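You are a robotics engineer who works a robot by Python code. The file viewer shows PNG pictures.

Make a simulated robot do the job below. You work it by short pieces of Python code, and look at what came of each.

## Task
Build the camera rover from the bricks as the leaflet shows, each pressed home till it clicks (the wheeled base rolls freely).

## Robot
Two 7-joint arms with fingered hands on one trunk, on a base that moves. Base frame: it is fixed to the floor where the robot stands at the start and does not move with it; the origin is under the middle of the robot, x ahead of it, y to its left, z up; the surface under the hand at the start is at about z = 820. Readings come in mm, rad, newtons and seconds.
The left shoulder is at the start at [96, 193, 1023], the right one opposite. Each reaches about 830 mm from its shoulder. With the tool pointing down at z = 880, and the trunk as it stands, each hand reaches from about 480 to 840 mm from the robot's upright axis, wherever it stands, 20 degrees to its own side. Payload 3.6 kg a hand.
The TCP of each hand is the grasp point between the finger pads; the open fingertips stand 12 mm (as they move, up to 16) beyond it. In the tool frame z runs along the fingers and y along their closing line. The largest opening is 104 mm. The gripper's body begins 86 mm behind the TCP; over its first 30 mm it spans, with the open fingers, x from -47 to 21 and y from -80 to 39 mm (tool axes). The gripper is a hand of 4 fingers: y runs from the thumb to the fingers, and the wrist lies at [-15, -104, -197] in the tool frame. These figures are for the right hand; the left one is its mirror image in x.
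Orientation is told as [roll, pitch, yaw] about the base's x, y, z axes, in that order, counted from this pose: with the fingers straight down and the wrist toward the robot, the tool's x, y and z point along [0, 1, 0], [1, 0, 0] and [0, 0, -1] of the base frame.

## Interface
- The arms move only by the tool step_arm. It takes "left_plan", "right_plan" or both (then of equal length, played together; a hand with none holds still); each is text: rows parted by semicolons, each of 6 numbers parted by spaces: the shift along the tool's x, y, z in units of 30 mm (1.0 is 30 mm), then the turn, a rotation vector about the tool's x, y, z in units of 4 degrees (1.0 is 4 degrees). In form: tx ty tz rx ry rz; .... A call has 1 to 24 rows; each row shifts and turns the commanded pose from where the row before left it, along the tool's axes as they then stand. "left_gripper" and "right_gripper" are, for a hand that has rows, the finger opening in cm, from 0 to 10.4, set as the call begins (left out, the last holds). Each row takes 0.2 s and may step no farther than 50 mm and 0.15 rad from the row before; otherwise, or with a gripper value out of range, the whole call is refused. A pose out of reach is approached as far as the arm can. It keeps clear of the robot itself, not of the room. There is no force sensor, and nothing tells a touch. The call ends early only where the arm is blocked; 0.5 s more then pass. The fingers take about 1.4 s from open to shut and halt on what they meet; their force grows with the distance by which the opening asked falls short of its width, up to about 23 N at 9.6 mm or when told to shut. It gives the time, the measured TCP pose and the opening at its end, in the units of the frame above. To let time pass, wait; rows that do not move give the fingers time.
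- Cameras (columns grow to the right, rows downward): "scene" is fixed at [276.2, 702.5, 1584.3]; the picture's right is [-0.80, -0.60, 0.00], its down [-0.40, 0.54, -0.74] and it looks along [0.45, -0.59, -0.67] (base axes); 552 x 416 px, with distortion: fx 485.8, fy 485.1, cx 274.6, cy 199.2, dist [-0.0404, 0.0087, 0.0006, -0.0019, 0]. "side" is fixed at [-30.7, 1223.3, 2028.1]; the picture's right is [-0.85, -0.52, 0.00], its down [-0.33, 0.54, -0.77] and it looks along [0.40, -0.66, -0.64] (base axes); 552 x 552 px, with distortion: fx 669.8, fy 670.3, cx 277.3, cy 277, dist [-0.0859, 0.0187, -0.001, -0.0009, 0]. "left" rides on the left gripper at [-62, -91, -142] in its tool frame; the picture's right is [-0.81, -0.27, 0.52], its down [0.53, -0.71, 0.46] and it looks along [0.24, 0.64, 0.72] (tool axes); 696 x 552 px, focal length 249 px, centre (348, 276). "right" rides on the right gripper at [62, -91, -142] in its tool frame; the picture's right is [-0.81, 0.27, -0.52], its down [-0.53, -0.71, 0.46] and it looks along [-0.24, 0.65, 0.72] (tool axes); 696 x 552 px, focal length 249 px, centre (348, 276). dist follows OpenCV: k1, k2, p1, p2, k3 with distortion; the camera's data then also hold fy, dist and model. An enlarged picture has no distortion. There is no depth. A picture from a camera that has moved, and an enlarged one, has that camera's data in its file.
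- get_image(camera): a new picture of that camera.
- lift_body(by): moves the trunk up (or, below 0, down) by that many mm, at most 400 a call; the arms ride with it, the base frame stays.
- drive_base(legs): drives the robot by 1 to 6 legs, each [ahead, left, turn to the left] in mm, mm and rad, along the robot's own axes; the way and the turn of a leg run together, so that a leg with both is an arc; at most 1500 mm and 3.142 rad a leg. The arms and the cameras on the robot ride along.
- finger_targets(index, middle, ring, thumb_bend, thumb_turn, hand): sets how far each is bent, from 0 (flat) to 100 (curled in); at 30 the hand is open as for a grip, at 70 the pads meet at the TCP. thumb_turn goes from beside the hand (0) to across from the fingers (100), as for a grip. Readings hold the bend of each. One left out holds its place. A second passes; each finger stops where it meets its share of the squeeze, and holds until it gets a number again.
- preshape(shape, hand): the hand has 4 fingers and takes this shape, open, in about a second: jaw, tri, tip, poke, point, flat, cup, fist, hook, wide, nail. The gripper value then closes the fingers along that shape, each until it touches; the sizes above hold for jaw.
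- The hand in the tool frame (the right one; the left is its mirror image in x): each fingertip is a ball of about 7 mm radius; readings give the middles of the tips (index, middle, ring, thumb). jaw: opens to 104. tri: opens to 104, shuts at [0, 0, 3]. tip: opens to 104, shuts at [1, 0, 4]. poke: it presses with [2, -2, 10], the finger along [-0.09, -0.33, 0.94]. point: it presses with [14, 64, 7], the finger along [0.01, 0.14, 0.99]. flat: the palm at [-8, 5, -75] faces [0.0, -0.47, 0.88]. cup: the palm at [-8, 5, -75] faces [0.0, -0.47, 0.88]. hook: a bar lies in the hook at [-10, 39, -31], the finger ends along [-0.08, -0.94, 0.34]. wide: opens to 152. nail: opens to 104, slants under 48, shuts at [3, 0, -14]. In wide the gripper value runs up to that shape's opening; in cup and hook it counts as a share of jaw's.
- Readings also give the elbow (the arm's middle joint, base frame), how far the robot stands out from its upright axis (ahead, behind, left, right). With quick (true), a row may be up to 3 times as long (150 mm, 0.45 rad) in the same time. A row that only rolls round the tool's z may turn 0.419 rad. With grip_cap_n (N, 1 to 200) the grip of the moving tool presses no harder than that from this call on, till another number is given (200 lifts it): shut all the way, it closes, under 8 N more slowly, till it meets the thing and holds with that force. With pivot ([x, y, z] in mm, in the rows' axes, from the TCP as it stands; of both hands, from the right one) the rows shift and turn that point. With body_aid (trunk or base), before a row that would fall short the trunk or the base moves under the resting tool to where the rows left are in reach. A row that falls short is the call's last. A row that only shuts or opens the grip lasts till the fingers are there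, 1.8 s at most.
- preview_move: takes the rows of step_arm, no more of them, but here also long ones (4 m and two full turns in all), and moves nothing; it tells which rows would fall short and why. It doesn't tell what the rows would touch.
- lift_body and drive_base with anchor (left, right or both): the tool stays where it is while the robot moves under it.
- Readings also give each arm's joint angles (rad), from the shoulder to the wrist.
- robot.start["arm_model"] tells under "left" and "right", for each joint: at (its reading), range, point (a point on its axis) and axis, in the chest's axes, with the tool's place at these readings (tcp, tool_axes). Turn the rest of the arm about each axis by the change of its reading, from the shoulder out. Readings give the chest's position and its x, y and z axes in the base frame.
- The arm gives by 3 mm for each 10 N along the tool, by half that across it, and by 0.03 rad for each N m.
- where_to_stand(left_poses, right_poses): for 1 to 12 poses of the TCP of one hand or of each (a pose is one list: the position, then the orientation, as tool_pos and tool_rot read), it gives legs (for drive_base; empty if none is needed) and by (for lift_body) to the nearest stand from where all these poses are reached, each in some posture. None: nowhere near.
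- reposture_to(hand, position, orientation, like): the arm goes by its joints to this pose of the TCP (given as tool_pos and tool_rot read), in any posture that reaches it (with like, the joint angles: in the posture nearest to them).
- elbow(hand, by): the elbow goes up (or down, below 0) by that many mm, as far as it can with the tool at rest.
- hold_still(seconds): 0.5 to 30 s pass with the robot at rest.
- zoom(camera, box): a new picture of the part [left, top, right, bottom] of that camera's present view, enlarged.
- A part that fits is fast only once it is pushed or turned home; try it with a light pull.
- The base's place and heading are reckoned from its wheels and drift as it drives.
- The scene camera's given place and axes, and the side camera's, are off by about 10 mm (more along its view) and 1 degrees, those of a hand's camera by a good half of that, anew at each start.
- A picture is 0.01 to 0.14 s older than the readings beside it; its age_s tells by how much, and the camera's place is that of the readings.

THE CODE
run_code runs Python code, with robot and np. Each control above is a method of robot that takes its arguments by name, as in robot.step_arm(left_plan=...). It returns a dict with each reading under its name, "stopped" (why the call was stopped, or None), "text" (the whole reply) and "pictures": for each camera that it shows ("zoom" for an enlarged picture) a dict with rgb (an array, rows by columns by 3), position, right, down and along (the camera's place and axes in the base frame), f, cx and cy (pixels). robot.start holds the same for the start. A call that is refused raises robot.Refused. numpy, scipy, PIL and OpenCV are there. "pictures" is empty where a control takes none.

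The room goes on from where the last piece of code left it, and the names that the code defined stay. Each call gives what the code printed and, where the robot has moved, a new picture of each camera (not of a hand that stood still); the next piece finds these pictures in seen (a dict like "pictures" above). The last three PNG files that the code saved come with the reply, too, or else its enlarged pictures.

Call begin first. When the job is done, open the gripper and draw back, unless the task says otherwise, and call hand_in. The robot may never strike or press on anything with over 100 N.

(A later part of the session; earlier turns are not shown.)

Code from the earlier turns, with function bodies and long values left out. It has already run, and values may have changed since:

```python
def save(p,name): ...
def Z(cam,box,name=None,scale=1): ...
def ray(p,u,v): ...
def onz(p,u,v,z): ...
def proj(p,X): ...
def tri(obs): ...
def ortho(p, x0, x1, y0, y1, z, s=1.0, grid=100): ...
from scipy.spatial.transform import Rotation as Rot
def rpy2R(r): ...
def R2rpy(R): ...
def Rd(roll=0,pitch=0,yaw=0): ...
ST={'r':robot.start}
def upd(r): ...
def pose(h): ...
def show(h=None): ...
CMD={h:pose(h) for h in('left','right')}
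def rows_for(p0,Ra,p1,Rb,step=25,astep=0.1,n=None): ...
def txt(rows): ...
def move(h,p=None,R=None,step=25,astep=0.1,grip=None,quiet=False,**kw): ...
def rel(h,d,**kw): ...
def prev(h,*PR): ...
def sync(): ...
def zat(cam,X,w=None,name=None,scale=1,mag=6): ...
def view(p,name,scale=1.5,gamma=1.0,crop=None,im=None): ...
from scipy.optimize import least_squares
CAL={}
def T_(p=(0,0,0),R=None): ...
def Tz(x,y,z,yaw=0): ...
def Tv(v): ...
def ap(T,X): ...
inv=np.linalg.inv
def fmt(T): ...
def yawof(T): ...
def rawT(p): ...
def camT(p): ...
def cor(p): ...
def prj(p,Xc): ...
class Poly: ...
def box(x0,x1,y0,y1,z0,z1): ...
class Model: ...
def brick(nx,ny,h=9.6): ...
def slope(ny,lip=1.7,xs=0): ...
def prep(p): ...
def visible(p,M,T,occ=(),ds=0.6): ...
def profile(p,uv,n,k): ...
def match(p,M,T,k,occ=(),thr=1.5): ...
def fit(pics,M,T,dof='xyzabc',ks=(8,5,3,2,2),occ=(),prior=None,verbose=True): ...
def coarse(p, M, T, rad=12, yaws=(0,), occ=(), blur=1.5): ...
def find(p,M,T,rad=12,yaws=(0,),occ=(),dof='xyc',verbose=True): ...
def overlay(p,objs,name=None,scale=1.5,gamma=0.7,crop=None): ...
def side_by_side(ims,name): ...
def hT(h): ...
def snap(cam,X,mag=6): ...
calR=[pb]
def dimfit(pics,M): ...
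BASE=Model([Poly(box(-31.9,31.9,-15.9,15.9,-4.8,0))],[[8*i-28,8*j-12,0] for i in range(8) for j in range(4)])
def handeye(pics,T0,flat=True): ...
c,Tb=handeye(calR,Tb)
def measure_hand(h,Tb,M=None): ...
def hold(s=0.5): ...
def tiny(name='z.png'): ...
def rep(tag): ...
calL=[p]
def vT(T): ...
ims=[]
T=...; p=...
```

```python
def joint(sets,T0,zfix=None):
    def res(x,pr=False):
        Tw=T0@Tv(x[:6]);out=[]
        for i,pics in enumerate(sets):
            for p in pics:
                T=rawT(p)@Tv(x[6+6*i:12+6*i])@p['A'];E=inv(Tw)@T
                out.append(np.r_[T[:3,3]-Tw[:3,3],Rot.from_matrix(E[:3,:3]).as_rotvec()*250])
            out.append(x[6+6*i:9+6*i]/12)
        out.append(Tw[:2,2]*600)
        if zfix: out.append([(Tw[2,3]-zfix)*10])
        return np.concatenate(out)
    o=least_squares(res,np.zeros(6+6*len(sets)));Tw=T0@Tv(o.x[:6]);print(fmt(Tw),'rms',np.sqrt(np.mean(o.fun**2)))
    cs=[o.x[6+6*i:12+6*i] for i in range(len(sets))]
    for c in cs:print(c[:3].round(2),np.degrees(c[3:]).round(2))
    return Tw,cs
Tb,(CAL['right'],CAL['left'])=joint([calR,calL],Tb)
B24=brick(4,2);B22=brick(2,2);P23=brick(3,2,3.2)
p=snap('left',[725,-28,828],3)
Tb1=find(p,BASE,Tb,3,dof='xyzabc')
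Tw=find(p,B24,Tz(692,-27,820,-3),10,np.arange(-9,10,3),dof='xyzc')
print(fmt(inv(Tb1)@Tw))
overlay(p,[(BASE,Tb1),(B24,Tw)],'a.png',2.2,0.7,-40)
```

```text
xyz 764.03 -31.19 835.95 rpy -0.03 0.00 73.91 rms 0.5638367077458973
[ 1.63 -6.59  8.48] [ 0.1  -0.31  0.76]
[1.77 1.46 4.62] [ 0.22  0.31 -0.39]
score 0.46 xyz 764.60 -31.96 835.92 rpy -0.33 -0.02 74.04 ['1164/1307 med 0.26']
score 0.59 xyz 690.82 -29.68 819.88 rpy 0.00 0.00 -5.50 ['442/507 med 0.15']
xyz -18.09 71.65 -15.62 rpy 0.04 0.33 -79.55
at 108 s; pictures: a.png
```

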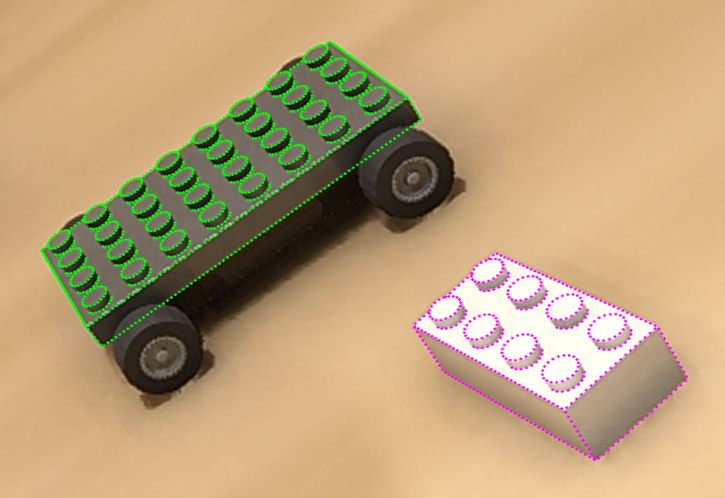

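```python
ZT=820.0
move('left',[620,170,930],Rd(0,-25,-45))
move('right',[640,-60,960],Rd(yaw=-5.5),grip=4.8)
move('right',[690.8,-29.7,865],Rd(yaw=-5.5)); hold(0.7)
p=snap('right',Tw[:3,3]+[0,0,15],4)
T=find(p,B24,Tw,4,dof='xyzc')
overlay(p,[(B24,T)],'a.png',1.3,0.7)
q=snap('left',Tw[:3,3]+[0,0,40],4); view(q,'b.png',1.4,0.8)
print(ST['r']['right_fingertips'])
```

```text
left at [573.9 127.1 928.7] err [-46.1 -42.9  -1.3] [ 0.15 -0.23 15.9 ] open 44.7
right at [639.5 -59.1 960.1] err [-0.5  0.9  0.1] [-0.23 -0.03 -0.17] open 47.2
right at [690.1 -29.3 864.7] err [-0.7  0.4 -0.3] [-0.12 -0.05 -0.17] open 47.2
score 0.54 xyz 691.39 -28.94 819.94 rpy 0.00 0.00 -5.35 ['448/511 med 0.19']
[[0.2, 30.8, 3.9], [-9.3, -3.2, -46.5], [-24.3, -7.5, -54.7], [-0.7, -31.9, 3.5]]
at 114 s; pictures: scene, right, left, side, a.png, b.png
```

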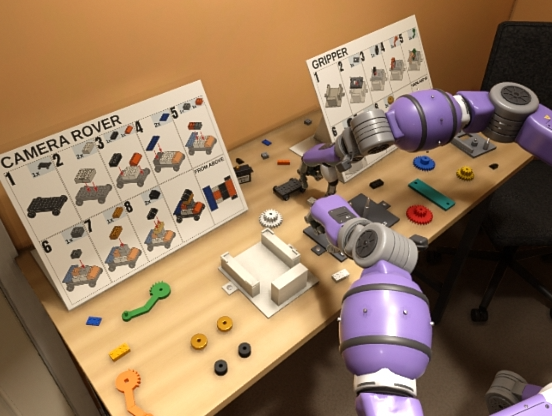

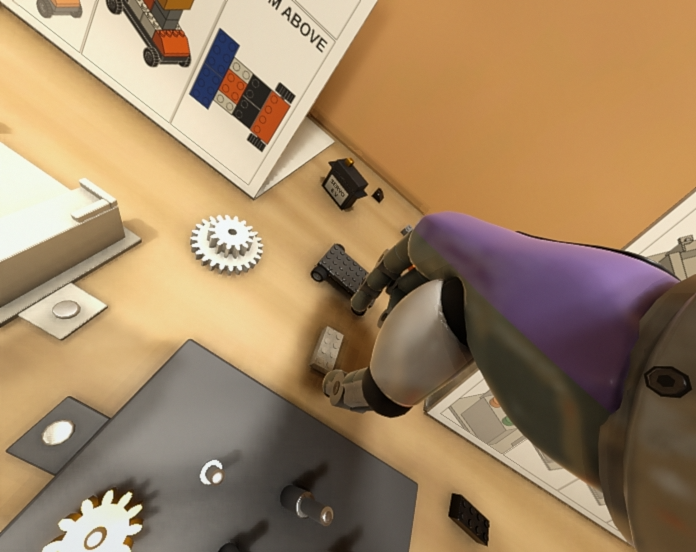

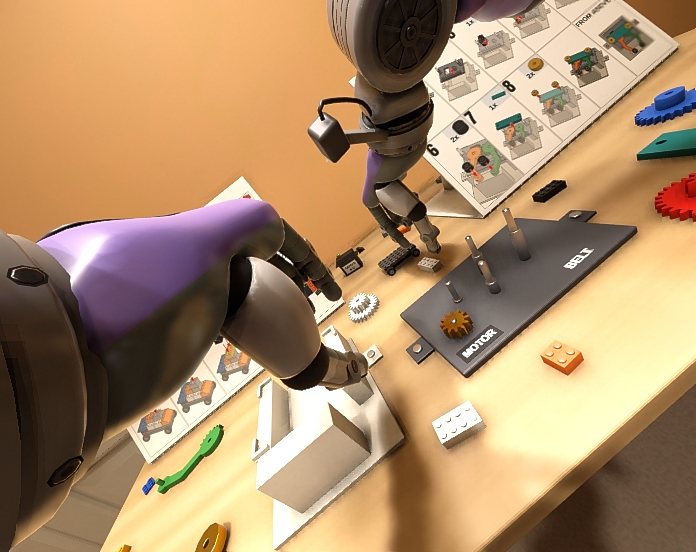

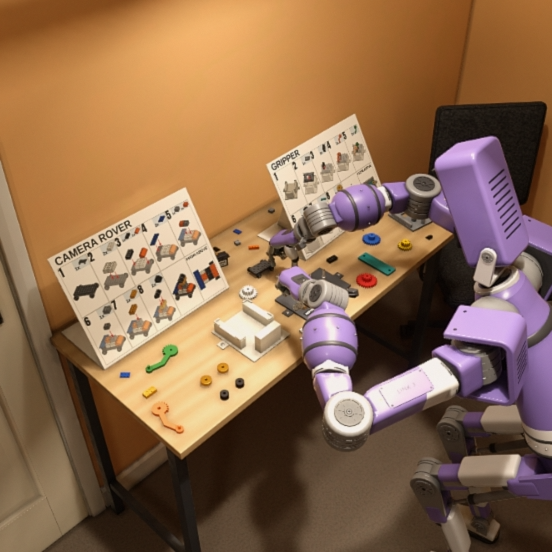

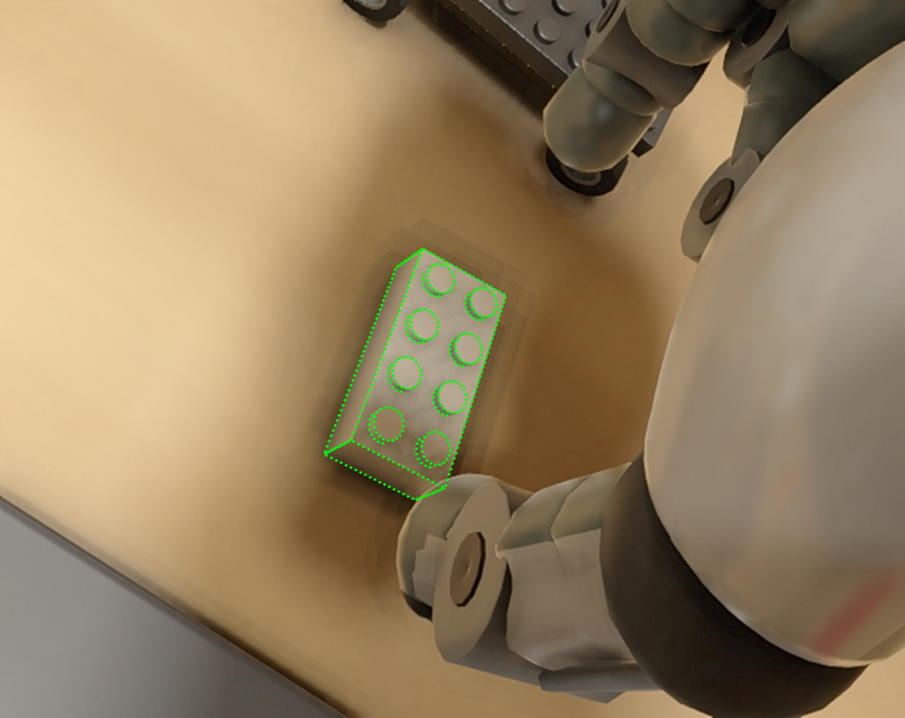

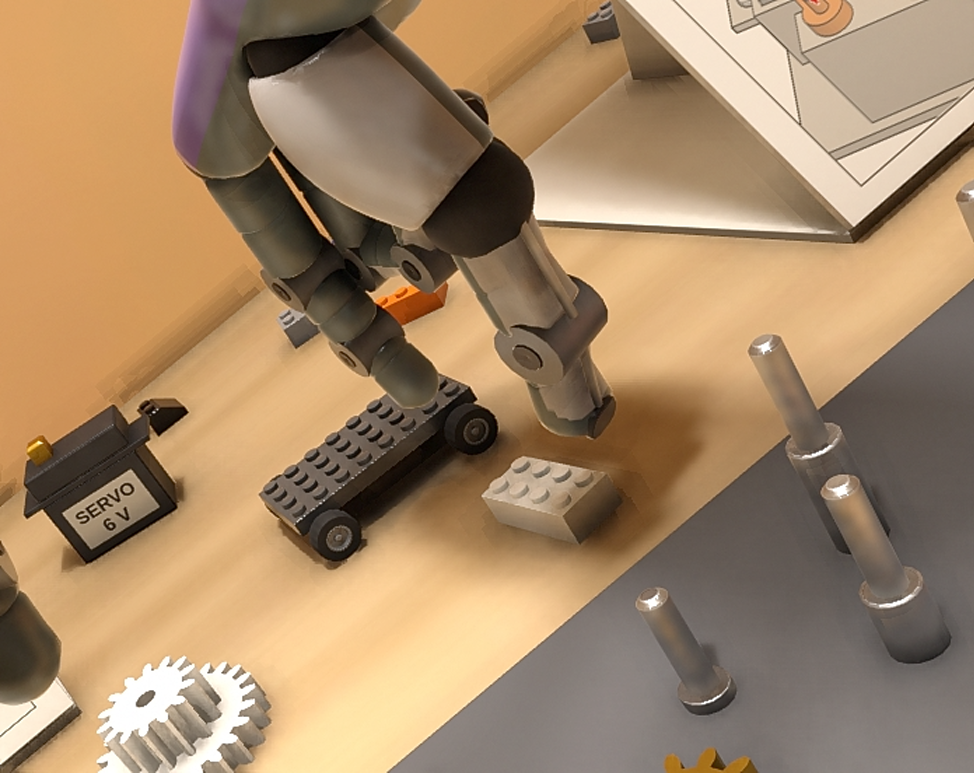

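```python
for p in calL[-4:]: print(p['hand'][:3,3].round(1),np.degrees(R2rpy(p['hand'][:3,:3])).round(1))
show()
KNOWN=set(robot.start.keys())
def extra(r):
    keys=[k for k in r.keys()]
    return [l for l in r['text'].split('\n') if not any(l.startswith(k+':') for k in KNOWN) and 'allow a turn' not in l]
def move(h,p=None,R=None,step=25,astep=0.1,grip=None,quiet=False,**kw):
    p0,Ra=CMD[h]
    p=p0 if p is None else np.array(p,float); R=Ra if R is None else R
    rows=rows_for(p0,Ra,p,R,step,astep);short=False
    for i in range(0,len(rows),24):
        a={h+'_plan':txt(rows[i:i+24])}
        if grip is not None: a[h+'_gripper']=grip
        r=upd(robot.step_arm(**a,**kw)); ex=extra(r)
        if ex: print('NOTE',ex)
        if r['stopped'] or ex: short=True;break
    pm,Rm=pose(h)
    e=pm-p; ea=np.degrees(Rot.from_matrix(Rm@R.T).as_rotvec())
    bad=np.linalg.norm(e)>12 or np.linalg.norm(ea)>5
    CMD[h]=(pm,Rm) if (r['stopped'] or bad) else (p,R)
    if not quiet or bad or short: print(h,'at',pm.round(1),'err',e.round(1),ea.round(1),'open',r[h+'_opening'])
    if r['stopped'] or bad: raise RuntimeError('move fell short')
    return r
CMD['left']=pose('left')
prev('left',([620,170,930],Rd(0,-25,-45)))
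```

```text
[729.4 -14.4 890.2] [-0.2  0.  20.8]
[749.1  -8.8 872.5] [ 0.1 -0.2  0.9]
[679.1  54.1 888.3] [  0.2   0.1 -34.1]
[678.6  52.8 888.1] [  0.3 -25.  -24.5]
left [574.4 127.2 928.7] [  0.34 -24.92 -29.34] open 44.7 tip q [ 1.94  1.08 -1.12  2.16  0.96 -0.91  0.69] elb [263. 454. 994.]
right [690.1 -29.5 865.2] [-0.11 -0.17 -5.67] open 47.2 tip q [ 2.35  0.3  -1.69  1.29 -2.01  1.25 -1.96] elb [ 400. -255. 1065.]
every row is in reach
left fingertips at the last pose, as now bent (base frame): [[640.0, 151.0, 938.0], [610.0, 194.0, 970.0], [617.0, 210.0, 976.0], [602.0, 189.0, 914.0]]
at 114 s; pictures: scene, side
```

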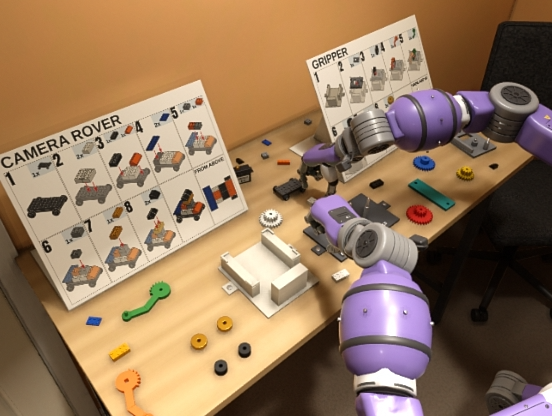

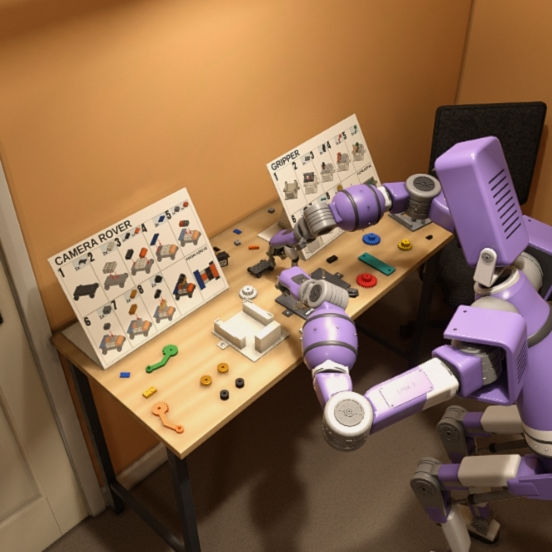

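```python
move('right',[691.2,-29.3,845],Rd(yaw=-5.3),step=10)
move('right',[691.2,-29.3,831],step=5); hold(0.5)
q=snap('left',Tw[:3,3]+[0,0,12],6); view(q,'a.png',1.2,0.8)
def grip(h,w,n=1,**kw):
    r=upd(robot.step_arm(**{h+'_plan':'; '.join(['0 0 0 0 0 0']*n),h+'_gripper':w},**kw)); ex=extra(r)
    print('opening',r[h+'_opening'],'tips',r[h+'_fingertips'][0],r[h+'_fingertips'][3],'bend',r[h+'_bend'],ex or '');return r
grip('right',0,grip_cap_n=15); hold(0.5)
q=snap('left',Tw[:3,3]+[0,0,12],6); view(q,'b.png',1.2,0.8)
p=snap('right',Tw[:3,3]+[0,0,5],6)
T=find(p,B24,Tw,4,dof='xyzabc'); print(fmt(inv(p['hand'])@T))
overlay(p,[(B24,T)],'c.png',1.3,0.7)
```

```text
right at [690.6 -28.6 843.9] err [-0.6  0.7 -1.1] [-0.1 -0.2 -0.4] open 47.2
right at [689.9 -29.3 831.8] err [-1.3  0.   0.8] [ 0.  -0.2 -0.3] open 47.4
opening 36.0 tips [0.1, 24.9, 3.3] [-0.3, -26.1, 3.1] bend [57.0, 93.0, 95.0, 56.0, 100.0] 
score 0.48 xyz 689.88 -28.80 820.06 rpy -0.81 -0.00 -5.42 ['404/514 med 0.20']
xyz 0.29 -0.17 12.14 rpy 179.19 -0.11 89.75
at 118 s; pictures: scene, right, side, a.png, b.png, c.png
```

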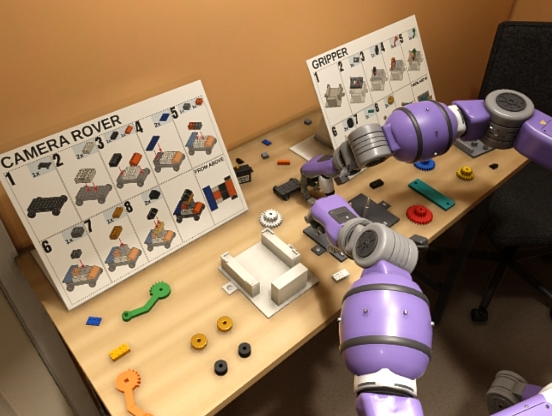

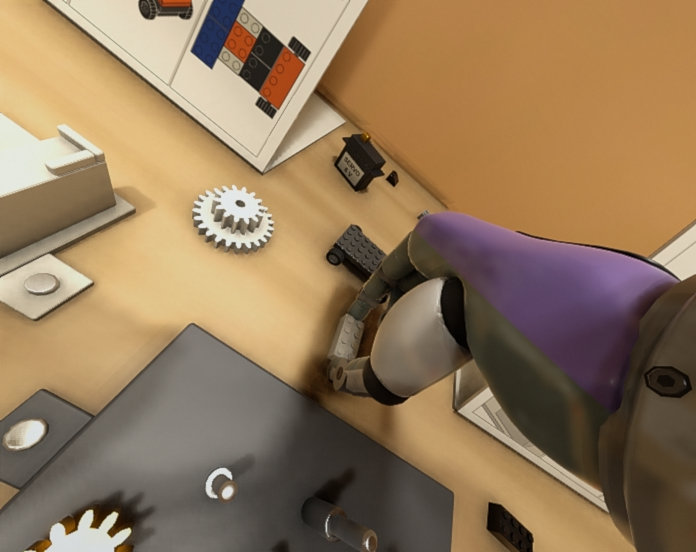

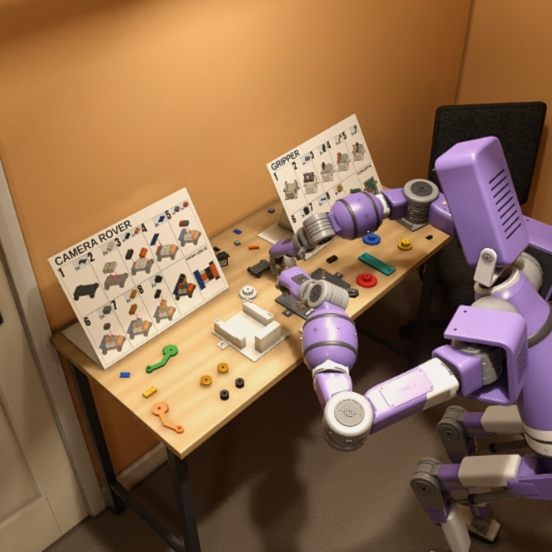

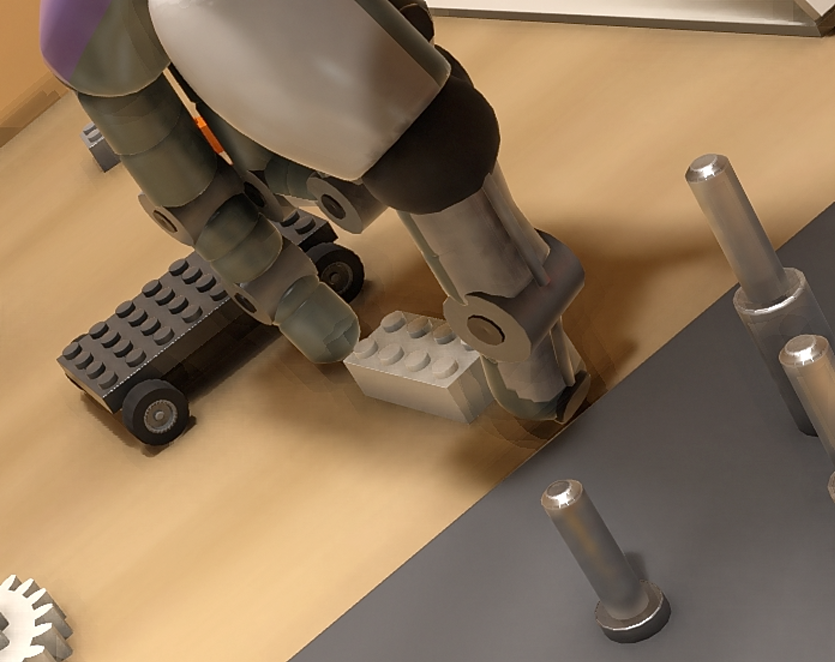

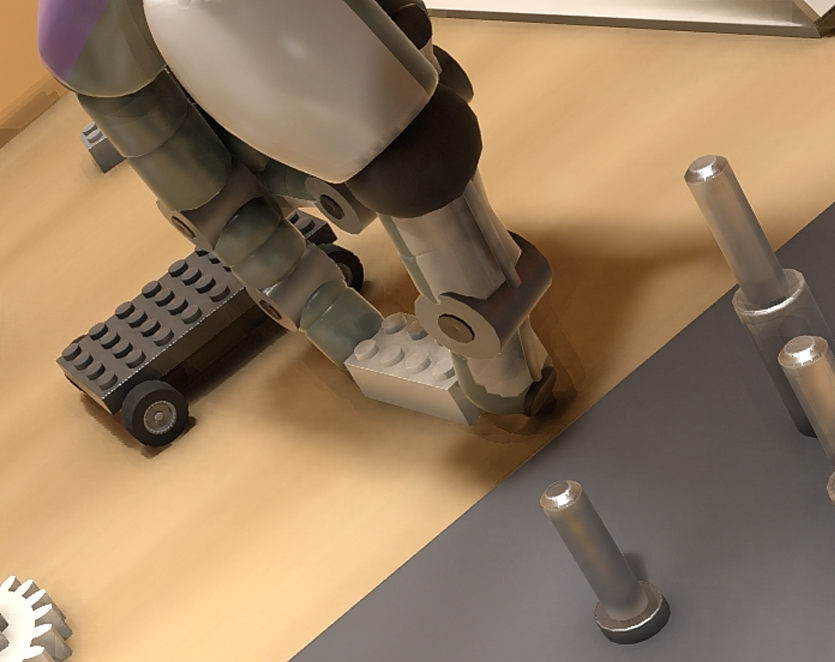

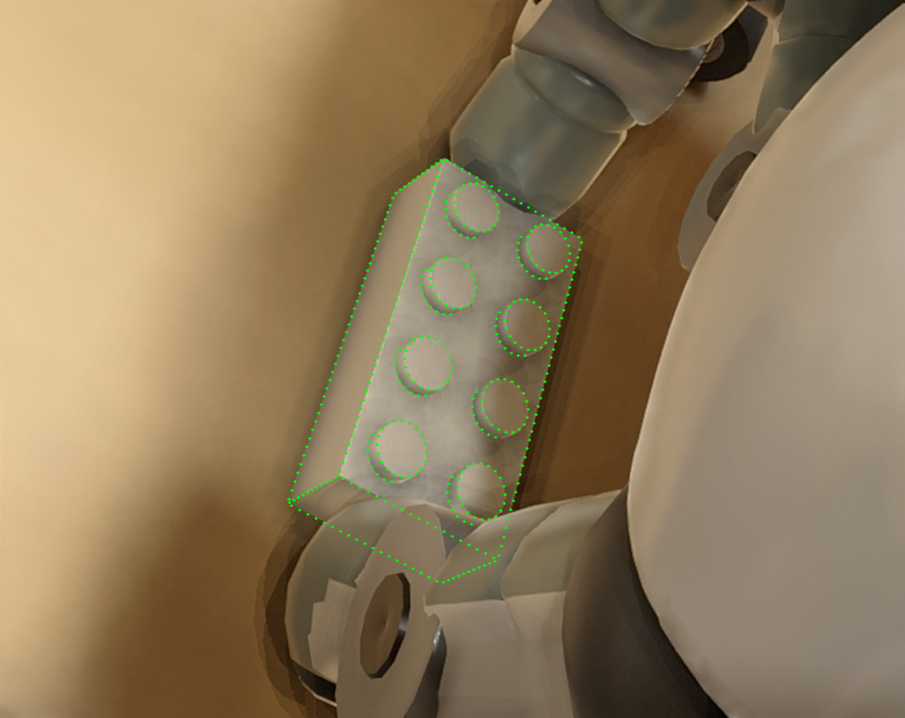

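```python
print(ST['r']['right_opening'],ST['r']['right_fingertips'])
G=inv(p['hand'])@T
rel('right',[0,0,30],step=8)
# rover frame: X to the front (robot's right), Z up, origin at the top of the base
Trov=Tb@Tz(0,0,0,180)
print(fmt(Trov))
def hand_for(Tobj,G): return Tobj@inv(G)
goal=Tz(8,0,0,90)   # columns 4-5, brick's long axis across
H=hand_for(Trov@T_((0,0,9))@goal,G); print(H[:3,3],np.degrees(R2rpy(H[:3,:3])))
move('right',H[:3,3]+[0,0,10],H[:3,:3],step=15)
move('right',H[:3,3],step=5); hold(0.7)
p=snap('right',Trov[:3,3]+[0,0,8],5)
Th=find(p,B24,p['hand']@G,2,dof='xyzabc')
Tr=find(p,BASE,Trov,3,occ=[(B24,Th)],dof='xyzabc')
print('in hand',fmt(inv(p['hand'])@Th)); print('rel',fmt(inv(Tr)@Th))
overlay(p,[(B24,Th),(BASE,Tr)],'a.png',1.5,0.6)
q=snap('left',Trov[:3,3]+[0,0,8],6); view(q,'b.png',1.3,0.7)
```

```text
26.9 [[0.2, 20.6, 3.3], [-9.3, -3.2, -46.5], [-24.3, -7.5, -54.7], [-0.3, -23.7, 2.4]]
right at [690.7 -29.7 860.6] err [-0.5 -0.4 -0.4] [-0.1 -0.1 -0.4] open 24.8
xyz 764.03 -31.19 835.95 rpy 0.03 -0.00 -106.09
[761.81446835 -39.35265958 857.09366381] [  0.80211229  -0.13597969 -16.34819755]
right at [763.3 -38.  865.7] err [ 1.5  1.4 -1.4] [-0.2 -0.1  0. ] open 25.5
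right at [763.  -38.3 856.4] err [ 1.2  1.1 -0.7] [-0.2 -0.2  0. ] open 25.4
score 0.38 xyz 763.00 -35.30 843.79 rpy 2.80 0.91 -16.31 ['386/514 med 0.31']
score 0.46 xyz 764.60 -29.77 835.96 rpy -0.14 0.20 -106.07 ['828/1084 med 0.22']
in hand xyz 2.92 -0.99 12.74 rpy -177.89 -1.31 90.00
rel xyz 5.74 -0.02 7.85 rpy 2.60 0.77 89.75
at 122 s; pictures: scene, right, side, a.png, b.png
```

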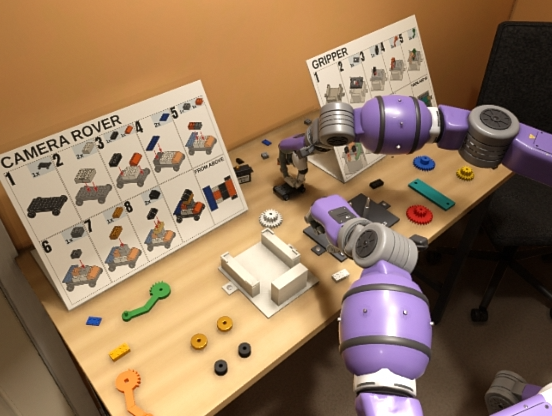

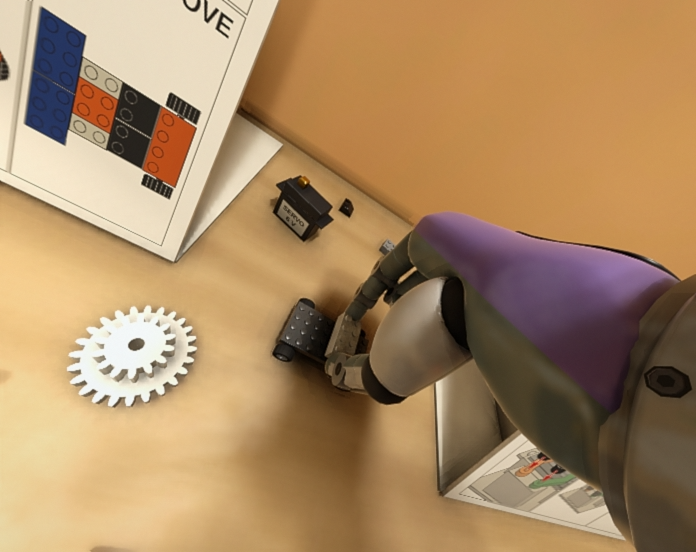

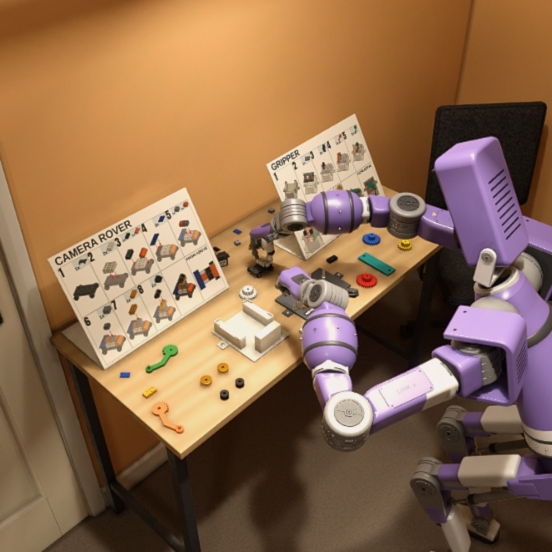

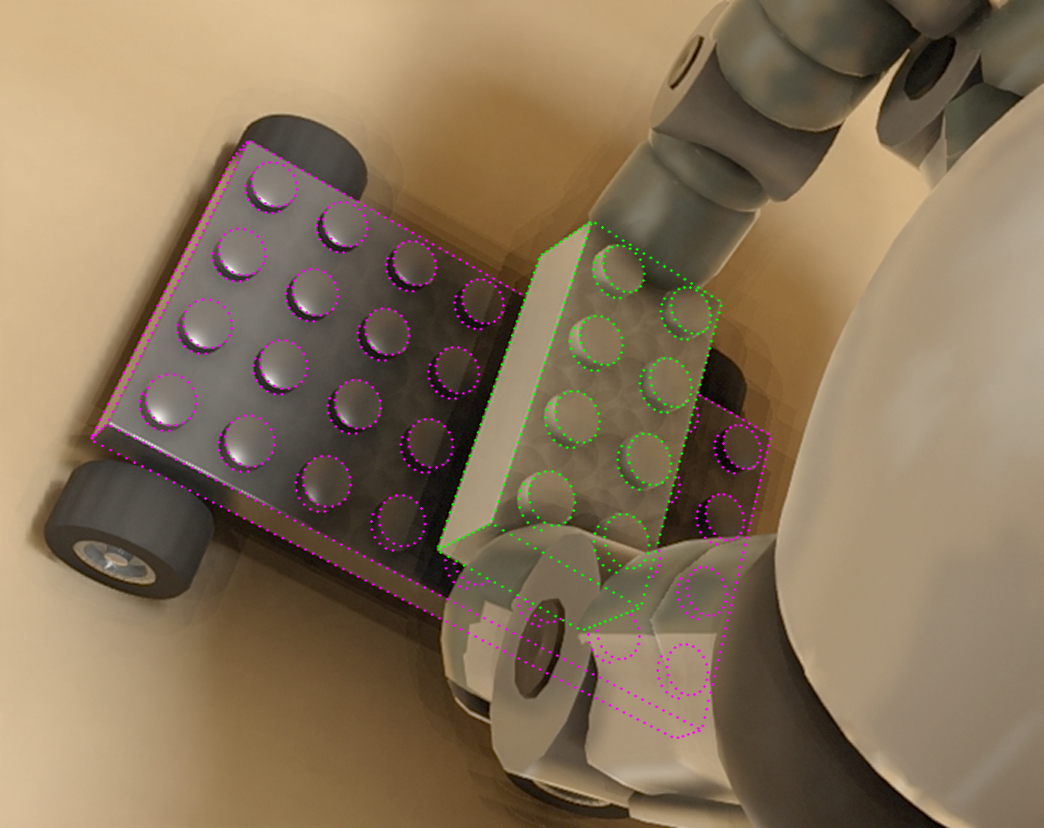

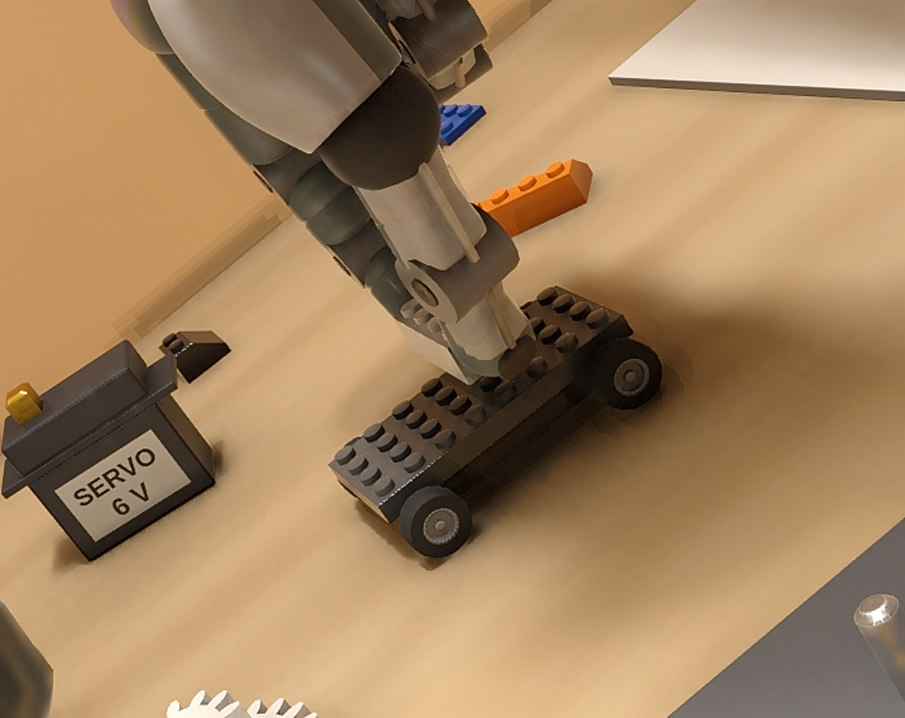

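```python
class Job: pass
J=Job(); J.h='right'; J.M=B24; J.G=inv(p['hand'])@Th; J.goal=goal; J.log=[]
ROV=BASE; Trov=Tr
def cmdT(h): return T_(*CMD[h])
def meas(name=None,wait=0.6,mag=5.5,dofh='xyzabc',rad=2.5,quiet=False):
    global Trov
    if wait: hold(wait)
    c=ap(Trov@J.goal,[0,0,5])*0.6+0.4*Trov[:3,3]
    p=snap(J.h,c,mag)
    Th=find(p,J.M,p['hand']@J.G,rad,dof=dofh,verbose=False)
    Tr=find(p,ROV,Trov,3,occ=[(J.M,Th)],dof='xyzabc',verbose=False)
    J.G=inv(p['hand'])@Th; J.p=p; J.Th=Th; J.Tr=Tr; Trov=Tr
    E=inv(Tr)@Th; J.rel=E
    J.e=E[:3,3]-J.goal[:3,3]; J.a=np.degrees(Rot.from_matrix(E[:3,:3]@J.goal[:3,:3].T).as_rotvec())
    # where the brick would be if the hand stood exactly at its command
    J.nom=(inv(Tr)@cmdT(J.h)@J.G)[:3,3]-J.goal[:3,3]
    if not quiet: print('err',J.e.round(2),'ang',J.a.round(1),'| nominal',J.nom.round(1),'| inhand',J.G[:3,3].round(1),'rover',Tr[:3,3].round(1),round(yawof(Tr),1),'inl %.2f %.2f'%(inl(p,J.M,Th,[]),inl(p,ROV,Tr,[(J.M,Th)])))
    if name: overlay(p,[(J.M,Th),(ROV,Tr)],name,1.4,0.6)
def inl(p,M,T,occ):
    X,q,n,w,K=match(p,M,T,2,occ); e=((prj(p,ap(inv(camT(p))@T,X))-q)*n).sum(1)
    return (abs(e)<1).sum()/max(1,len(visible(p,M,T,occ)[0]))
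def flat(T): return Tz(*T[:3,3],yawof(T))
def aim(d,rot=True,step=5):
    # command the hand so that the brick is nominally at goal+d (rover axes)
    if rot:
        dR=(J.Tr@J.goal)[:3,:3]@J.Th[:3,:3].T
        R=dR@CMD[J.h][1]
    else: R=CMD[J.h][1]
    want=ap(J.Tr,J.goal[:3,3]+np.array(d,float))
    move(J.h,want-R@J.G[:3,3],R,step=step,quiet=True)
meas()
aim([0,0,5]); meas()
aim([0,0,4.5],rot=False); meas('a.png')
```

```text
err [-2.25 -0.01  7.85] ang [-0.7  2.5 -0.3] | nominal [-1.1 -1.   8.5] | inhand [ 2.9 -1.  12.8] rover [764.6 -29.8 835.9] -106.1 inl 0.74 0.76
err [-0.86  0.7   4.01] ang [-0.2  0.2 -0.1] | nominal [0.2 0.9 5. ] | inhand [ 1.9  0.7 13.2] rover [765.1 -30.8 835.6] -106.1 inl 0.75 0.79
err [-0.09  0.09  4.24] ang [-0.4  0.1 -0.2] | nominal [-1.7  0.   4.5] | inhand [ 4.8 -0.3 12.6] rover [764.4 -29.3 836.1] -106.1 inl 0.75 0.78
at 125 s; pictures: scene, right, side, a.png
```

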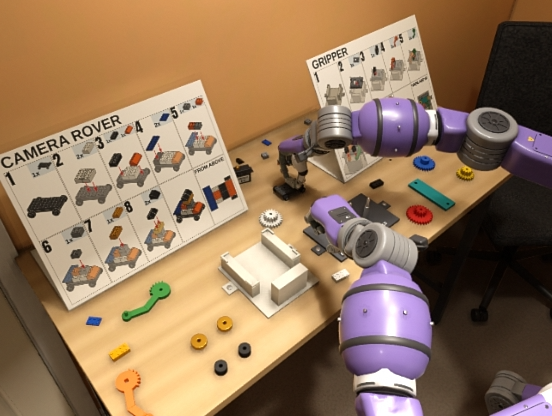

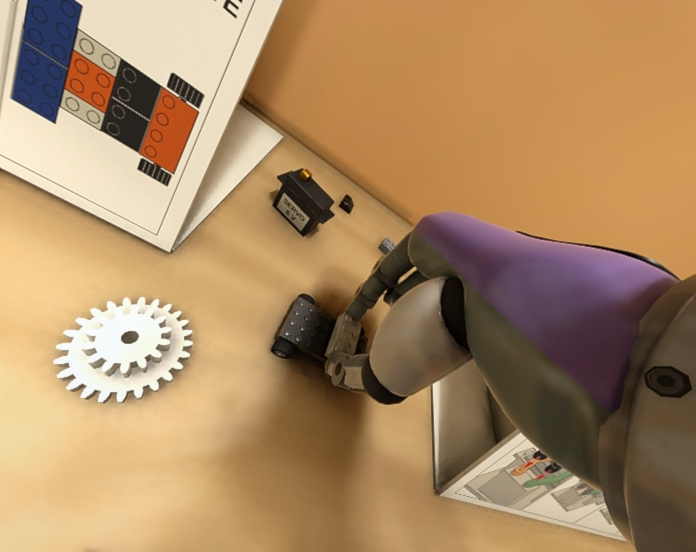

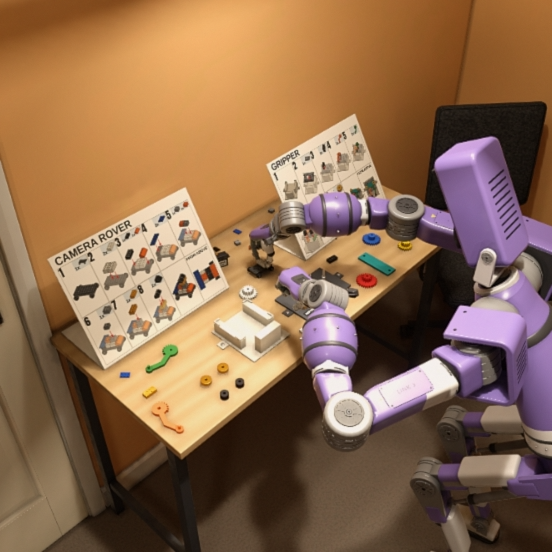

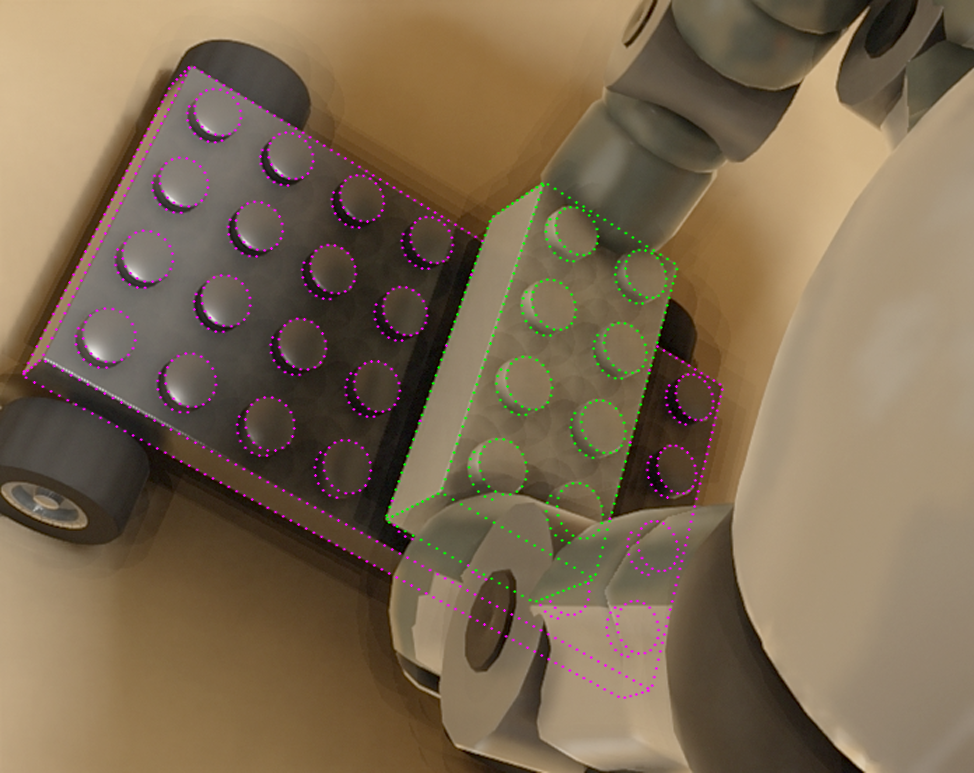

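```python
Ms={}
for h,cal in(('right',calR[1:]),('left',calL)):
    A=np.array([ (inv(p['hand'])@rawT(p))[:3,3] for p in cal]); print(h,A.mean(0).round(2),A.std(0).round(2))
    Rs=Rot.from_matrix([(inv(p['hand'])@rawT(p))[:3,:3] for p in cal]); print(np.degrees((Rs*Rs.mean().inv()).magnitude()).round(2))
    Ms[h]=T_(A.mean(0),Rs.mean().as_matrix()); print(Ms[h][:3,:3].round(3))
print((inv(J.p['hand'])@rawT(J.p))[:3,3])
r=robot.get_image(camera='right'); print(r['text'], r['pictures']['right']['position']); print(ST['r']['right_tool_pos'])
tiny()
```

```text
right [  63.12  -90.69 -141.43] [0.78 0.76 1.09]
[0.16 0.12 0.12 0.09 0.12 0.16 0.05]
[[-0.81  -0.534 -0.243]
 [ 0.276 -0.712  0.645]
 [-0.518  0.455  0.724]]
left [ -62.64  -90.97 -142.2 ] [0.77 1.03 0.57]
[0.05 0.07 0.06 0.13 0.05 0.14 0.09 0.15 0.08 0.17 0.17]
[[-0.81   0.533  0.243]
 [-0.276 -0.713  0.645]
 [ 0.517  0.455  0.725]]
[  66.30409565  -90.62931316 -141.29520337]
taken [692.5  51.9 991.4]
[761.3, -41.3, 853.0]
at 125 s; pictures: z.png
```

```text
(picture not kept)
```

```python
Ms['right'][:3,3]=[62.3,-91,-141.8]; Ms['left'][:3,3]=[-62.3,-91,-141.8]
_snap0=snap
def snap(cam,X,mag=6):
    q=_snap0(cam,X,mag)
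    if cam in Ms: q['read']=q['hand']; q['hand']=rawT(q)@inv(Ms[cam])
    return q
meas(wait=0)
Tfix=Trov.copy()
def rep(tag):
    meas(quiet=True); H=Tfix@inv(J.Tr)@J.p['hand']
    print(tag,'true-cmd',(H[:3,3]-CMD['right'][0]).round(2),'e',J.e.round(2),'G',J.G[:3,3].round(2),'read-cmd',(pose('right')[0]-CMD['right'][0]).round(1))
rep('start')
for d in [(0,0,3),(0,0,2),(0,0,-2),(0,0,-2),(1.2,0,0),(-1.2,0,0),(0,1.2,0),(0,-1.2,0),(0,0,3),(0,0,-3),(0.4,0,0),(0.4,0,0),(0.4,0,0),(-1.2,0,0)]:
    rel('right',d,quiet=True); rep(d)
tiny()
```

```text
err [-0.08  0.09  4.22] ang [-0.4  0.1 -0.2] | nominal [ 2.3 -0.4  5.1] | inhand [ 0.8 -0.7 12.1] rover [764.4 -29.3 836.1] -106.1 inl 0.75 0.78
start true-cmd [ 1.13  2.2  -0.98] e [-0.15  0.04  4.11] G [ 0.81 -0.71 12.09] read-cmd [-0.4 -1.5 -0.4]
(0, 0, 3) true-cmd [ 1.11  2.26 -0.88] e [-0.22 -0.05  7.26] G [ 0.82 -0.75 12.05] read-cmd [-0.7 -0.5 -0.2]
(0, 0, 2) true-cmd [ 1.09  2.32 -0.86] e [ 0.9  -0.21  9.38] G [-0.35 -0.87 11.99] read-cmd [-0.1 -1.3 -0.4]
(0, 0, -2) true-cmd [ 1.1   2.35 -0.2 ] e [ 1.37 -0.28  8.14] G [-0.85 -0.95 11.91] read-cmd [-0.8 -0.7 -0.1]
(0, 0, -2) true-cmd [ 0.48  3.11 -0.19] e [ 1.48 -1.09  6.2 ] G [-1.51 -0.95 11.87] read-cmd [-1.5  0.4 -0.2]
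(1.2, 0, 0) true-cmd [ 0.65  2.92 -0.28] e [1.29 0.3  6.1 ] G [-1.53 -0.93 11.89] read-cmd [-1.3  0.1 -0.3]
(-1.2, 0, 0) true-cmd [ 0.45  3.03 -0.21] e [ 1.55 -1.1   6.22] G [-1.51 -0.96 11.83] read-cmd [-0.   0.4  0.1]
(0, 1.2, 0) true-cmd [ 0.65  3.26 -0.34] e [ 0.14 -1.27  6.03] G [-1.53 -0.93 11.89] read-cmd [-1.   0.1  0.6]
(0, -1.2, 0) true-cmd [ 0.42  3.04 -0.21] e [ 1.59 -1.08  6.14] G [-1.55 -0.91 11.91] read-cmd [ 0.1 -0.8 -0.3]
(0, 0, 3) true-cmd [ 0.47  2.95 -0.7 ] e [ 1.66 -1.01  8.63] G [-1.55 -0.91 11.93] read-cmd [ 0.4 -0.4 -1.1]
(0, 0, -3) true-cmd [ 1.28  3.53 -0.75] e [ 0.86 -0.44  5.65] G [-1.53 -0.95 11.86] read-cmd [ 1.   0.4 -0.5]
(0.4, 0, 0) true-cmd [ 0.88  3.46 -0.77] e [ 0.93 -0.39  5.62] G [-1.53 -0.94 11.87] read-cmd [ 0.6  0.4 -0.5]
(0.4, 0, 0) true-cmd [ 0.46  3.53 -0.77] e [ 0.87 -0.44  5.63] G [-1.53 -0.94 11.87] read-cmd [ 0.2  0.4 -0.5]
(0.4, 0, 0) true-cmd [ 0.65  2.78 -0.77] e [1.44 0.34 5.61] G [-1.53 -0.93 11.88] read-cmd [-0.9  0.9 -1.5]
(-1.2, 0, 0) true-cmd [ 0.45  2.95 -0.73] e [ 1.65 -1.06  5.67] G [-1.53 -0.94 11.86] read-cmd [-0.6 -0.7  0.3]
at 141 s; pictures: scene, side, z.png
```

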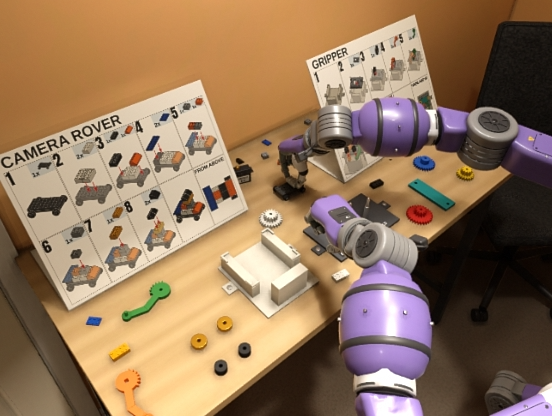

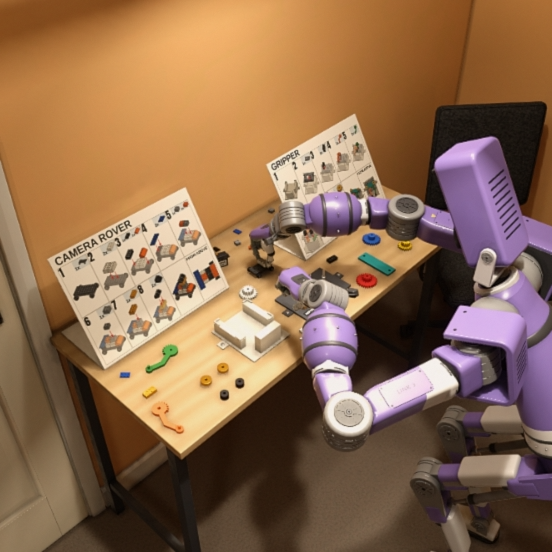

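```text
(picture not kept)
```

```python
def stepto(z,xy=(0,0),rot=False,gain=1.0,name=None,**kw):
    d=np.array([(xy[0]-J.e[0])*gain,(xy[1]-J.e[1])*gain,z-J.e[2]])
    p0,Ra=CMD[J.h]; R=Ra; dp=flat(J.Tr)[:3,:3]@d
    if rot:
        dR=(J.Tr@J.goal)[:3,:3]@J.Th[:3,:3].T; R=dR@Ra
        dp=dp+(Ra-R)@J.G[:3,3]
    move(J.h,p0+dp,R,step=5,quiet=True); meas(name,**kw)
def meas(name=None,wait=0.6,mag=5.5,dofh='xyzabc',rad=2.5,quiet=False):
    global Trov
    if wait: hold(wait)
    c=ap(Trov@J.goal,[0,0,5])*0.6+0.4*Trov[:3,3]
    p=snap(J.h,c,mag)
    Th=find(p,J.M,p['hand']@J.G,rad,dof=dofh,verbose=False)
    Tr=find(p,ROV,Trov,3.3,occ=[(J.M,Th)],dof='xyzabc',verbose=False)
    J.G=inv(p['hand'])@Th; J.p=p; J.Th=Th; J.Tr=Tr; Trov=Tr
    E=inv(Tr)@Th; J.rel=E
    J.e=E[:3,3]-J.goal[:3,3]; J.a=np.degrees(Rot.from_matrix(E[:3,:3]@J.goal[:3,:3].T).as_rotvec())
    if not quiet: print('err',J.e.round(2),'ang',J.a.round(1),'| cmdz %.1f'%CMD[J.h][0][2],'inhand',J.G[:3,3].round(1),'rover',Tr[:3,3].round(1),round(yawof(Tr),1),'inl %.2f %.2f'%(inl(p,J.M,Th,[]),inl(p,ROV,Tr,[(J.M,Th)])))
    if name: overlay(p,[(J.M,Th),(ROV,Tr)],name,1.4,0.6)
stepto(4.6); stepto(3.4); stepto(2.2)
if np.hypot(*J.e[:2])<0.5:
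    stepto(0.6,name='a.png')
```

```text
err [0.01 0.13 4.46] ang [ 0.2 -1.6 -0.1] | cmdz 853.2 inhand [-1.6 -0.9 11.9] rover [764.3 -29.8 835.6] -106.0 inl 0.71 0.80
err [0.1  0.16 3.47] ang [ 0.2 -1.6 -0.1] | cmdz 852.2 inhand [-1.5 -0.9 11.9] rover [763.5 -30.5 835.3] -106.1 inl 0.73 0.80
err [-0.28 -0.15  2.09] ang [ 0.3 -1.6 -0. ] | cmdz 850.9 inhand [-1.6 -0.9 12. ] rover [764.2 -30.7 836. ] -106.1 inl 0.73 0.80
err [-0.32 -0.13  1.21] ang [ 0.6 -0.9  0. ] | cmdz 849.4 inhand [-1.5 -0.8 12. ] rover [764.5 -31.2 836.5] -106.2 inl 0.72 0.80
at 145 s; pictures: scene, right, side, a.png
```

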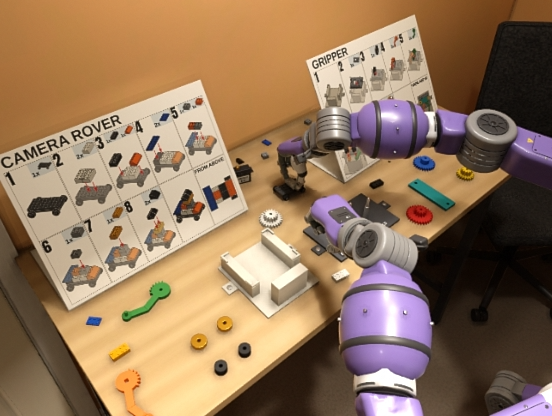

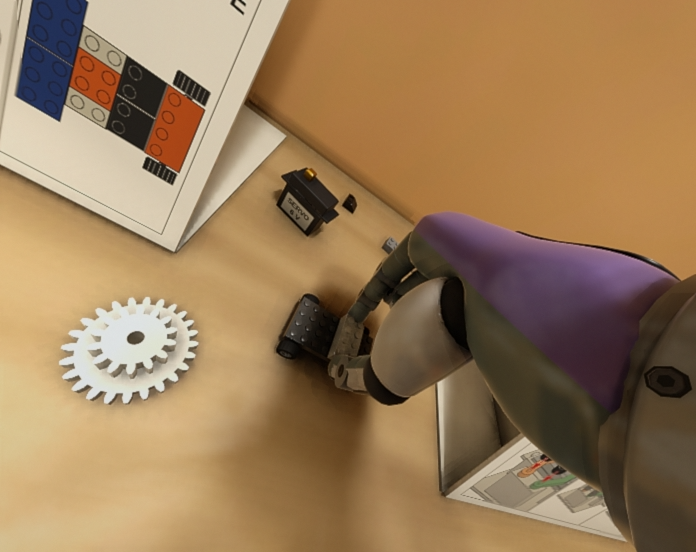

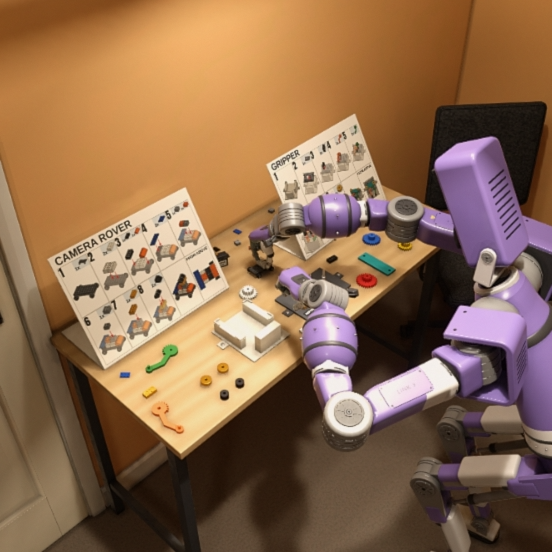

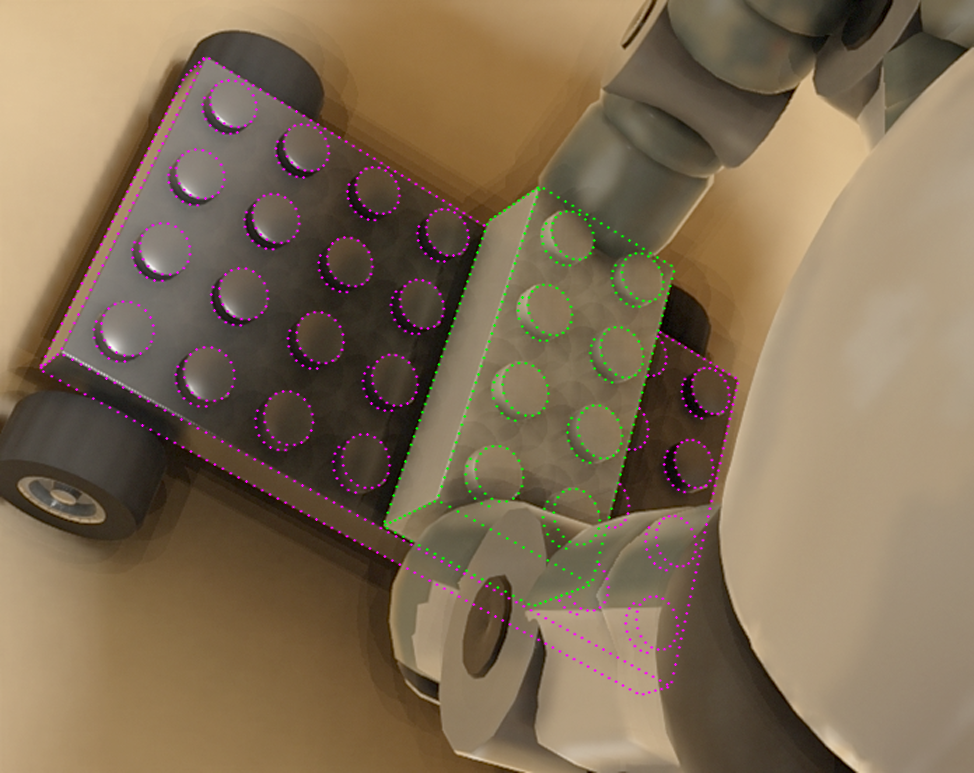

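```python
for i in range(5):
    rel('right',[0,0,-1.5],quiet=True); meas('a.png' )
    if J.e[2]<0.3: break
q=snap('left',Trov[:3,3]+[0,0,8],6); view(q,'b.png',1.3,0.7)
```

```text
err [0.26 0.34 0.92] ang [ 0.4 -0.2  0.1] | cmdz 847.9 inhand [-1.5 -0.9 11.7] rover [765.3 -29.4 835.8] -106.1 inl 0.73 0.79
err [0.25 0.32 0.92] ang [0.4 0.  0.1] | cmdz 846.4 inhand [-1.4 -0.8 11.6] rover [765.3 -29.5 835.7] -106.1 inl 0.72 0.80
err [0.29 0.39 0.8 ] ang [0.6 0.  0.1] | cmdz 844.9 inhand [-1.5 -0.8 11.4] rover [765.3 -29.4 835.8] -106.1 inl 0.74 0.80
err [0.27 0.36 0.83] ang [0.5 0.  0.1] | cmdz 843.4 inhand [-1.5 -0.9 11.1] rover [765.  -30.2 836.7] -106.1 inl 0.76 0.80
err [0.27 0.32 0.81] ang [ 0.5 -0.1  0.1] | cmdz 841.9 inhand [-1.5 -1.  10.7] rover [763.9 -31.2 835.5] -106.1 inl 0.73 0.80
at 150 s; pictures: scene, side, a.png, b.png
```

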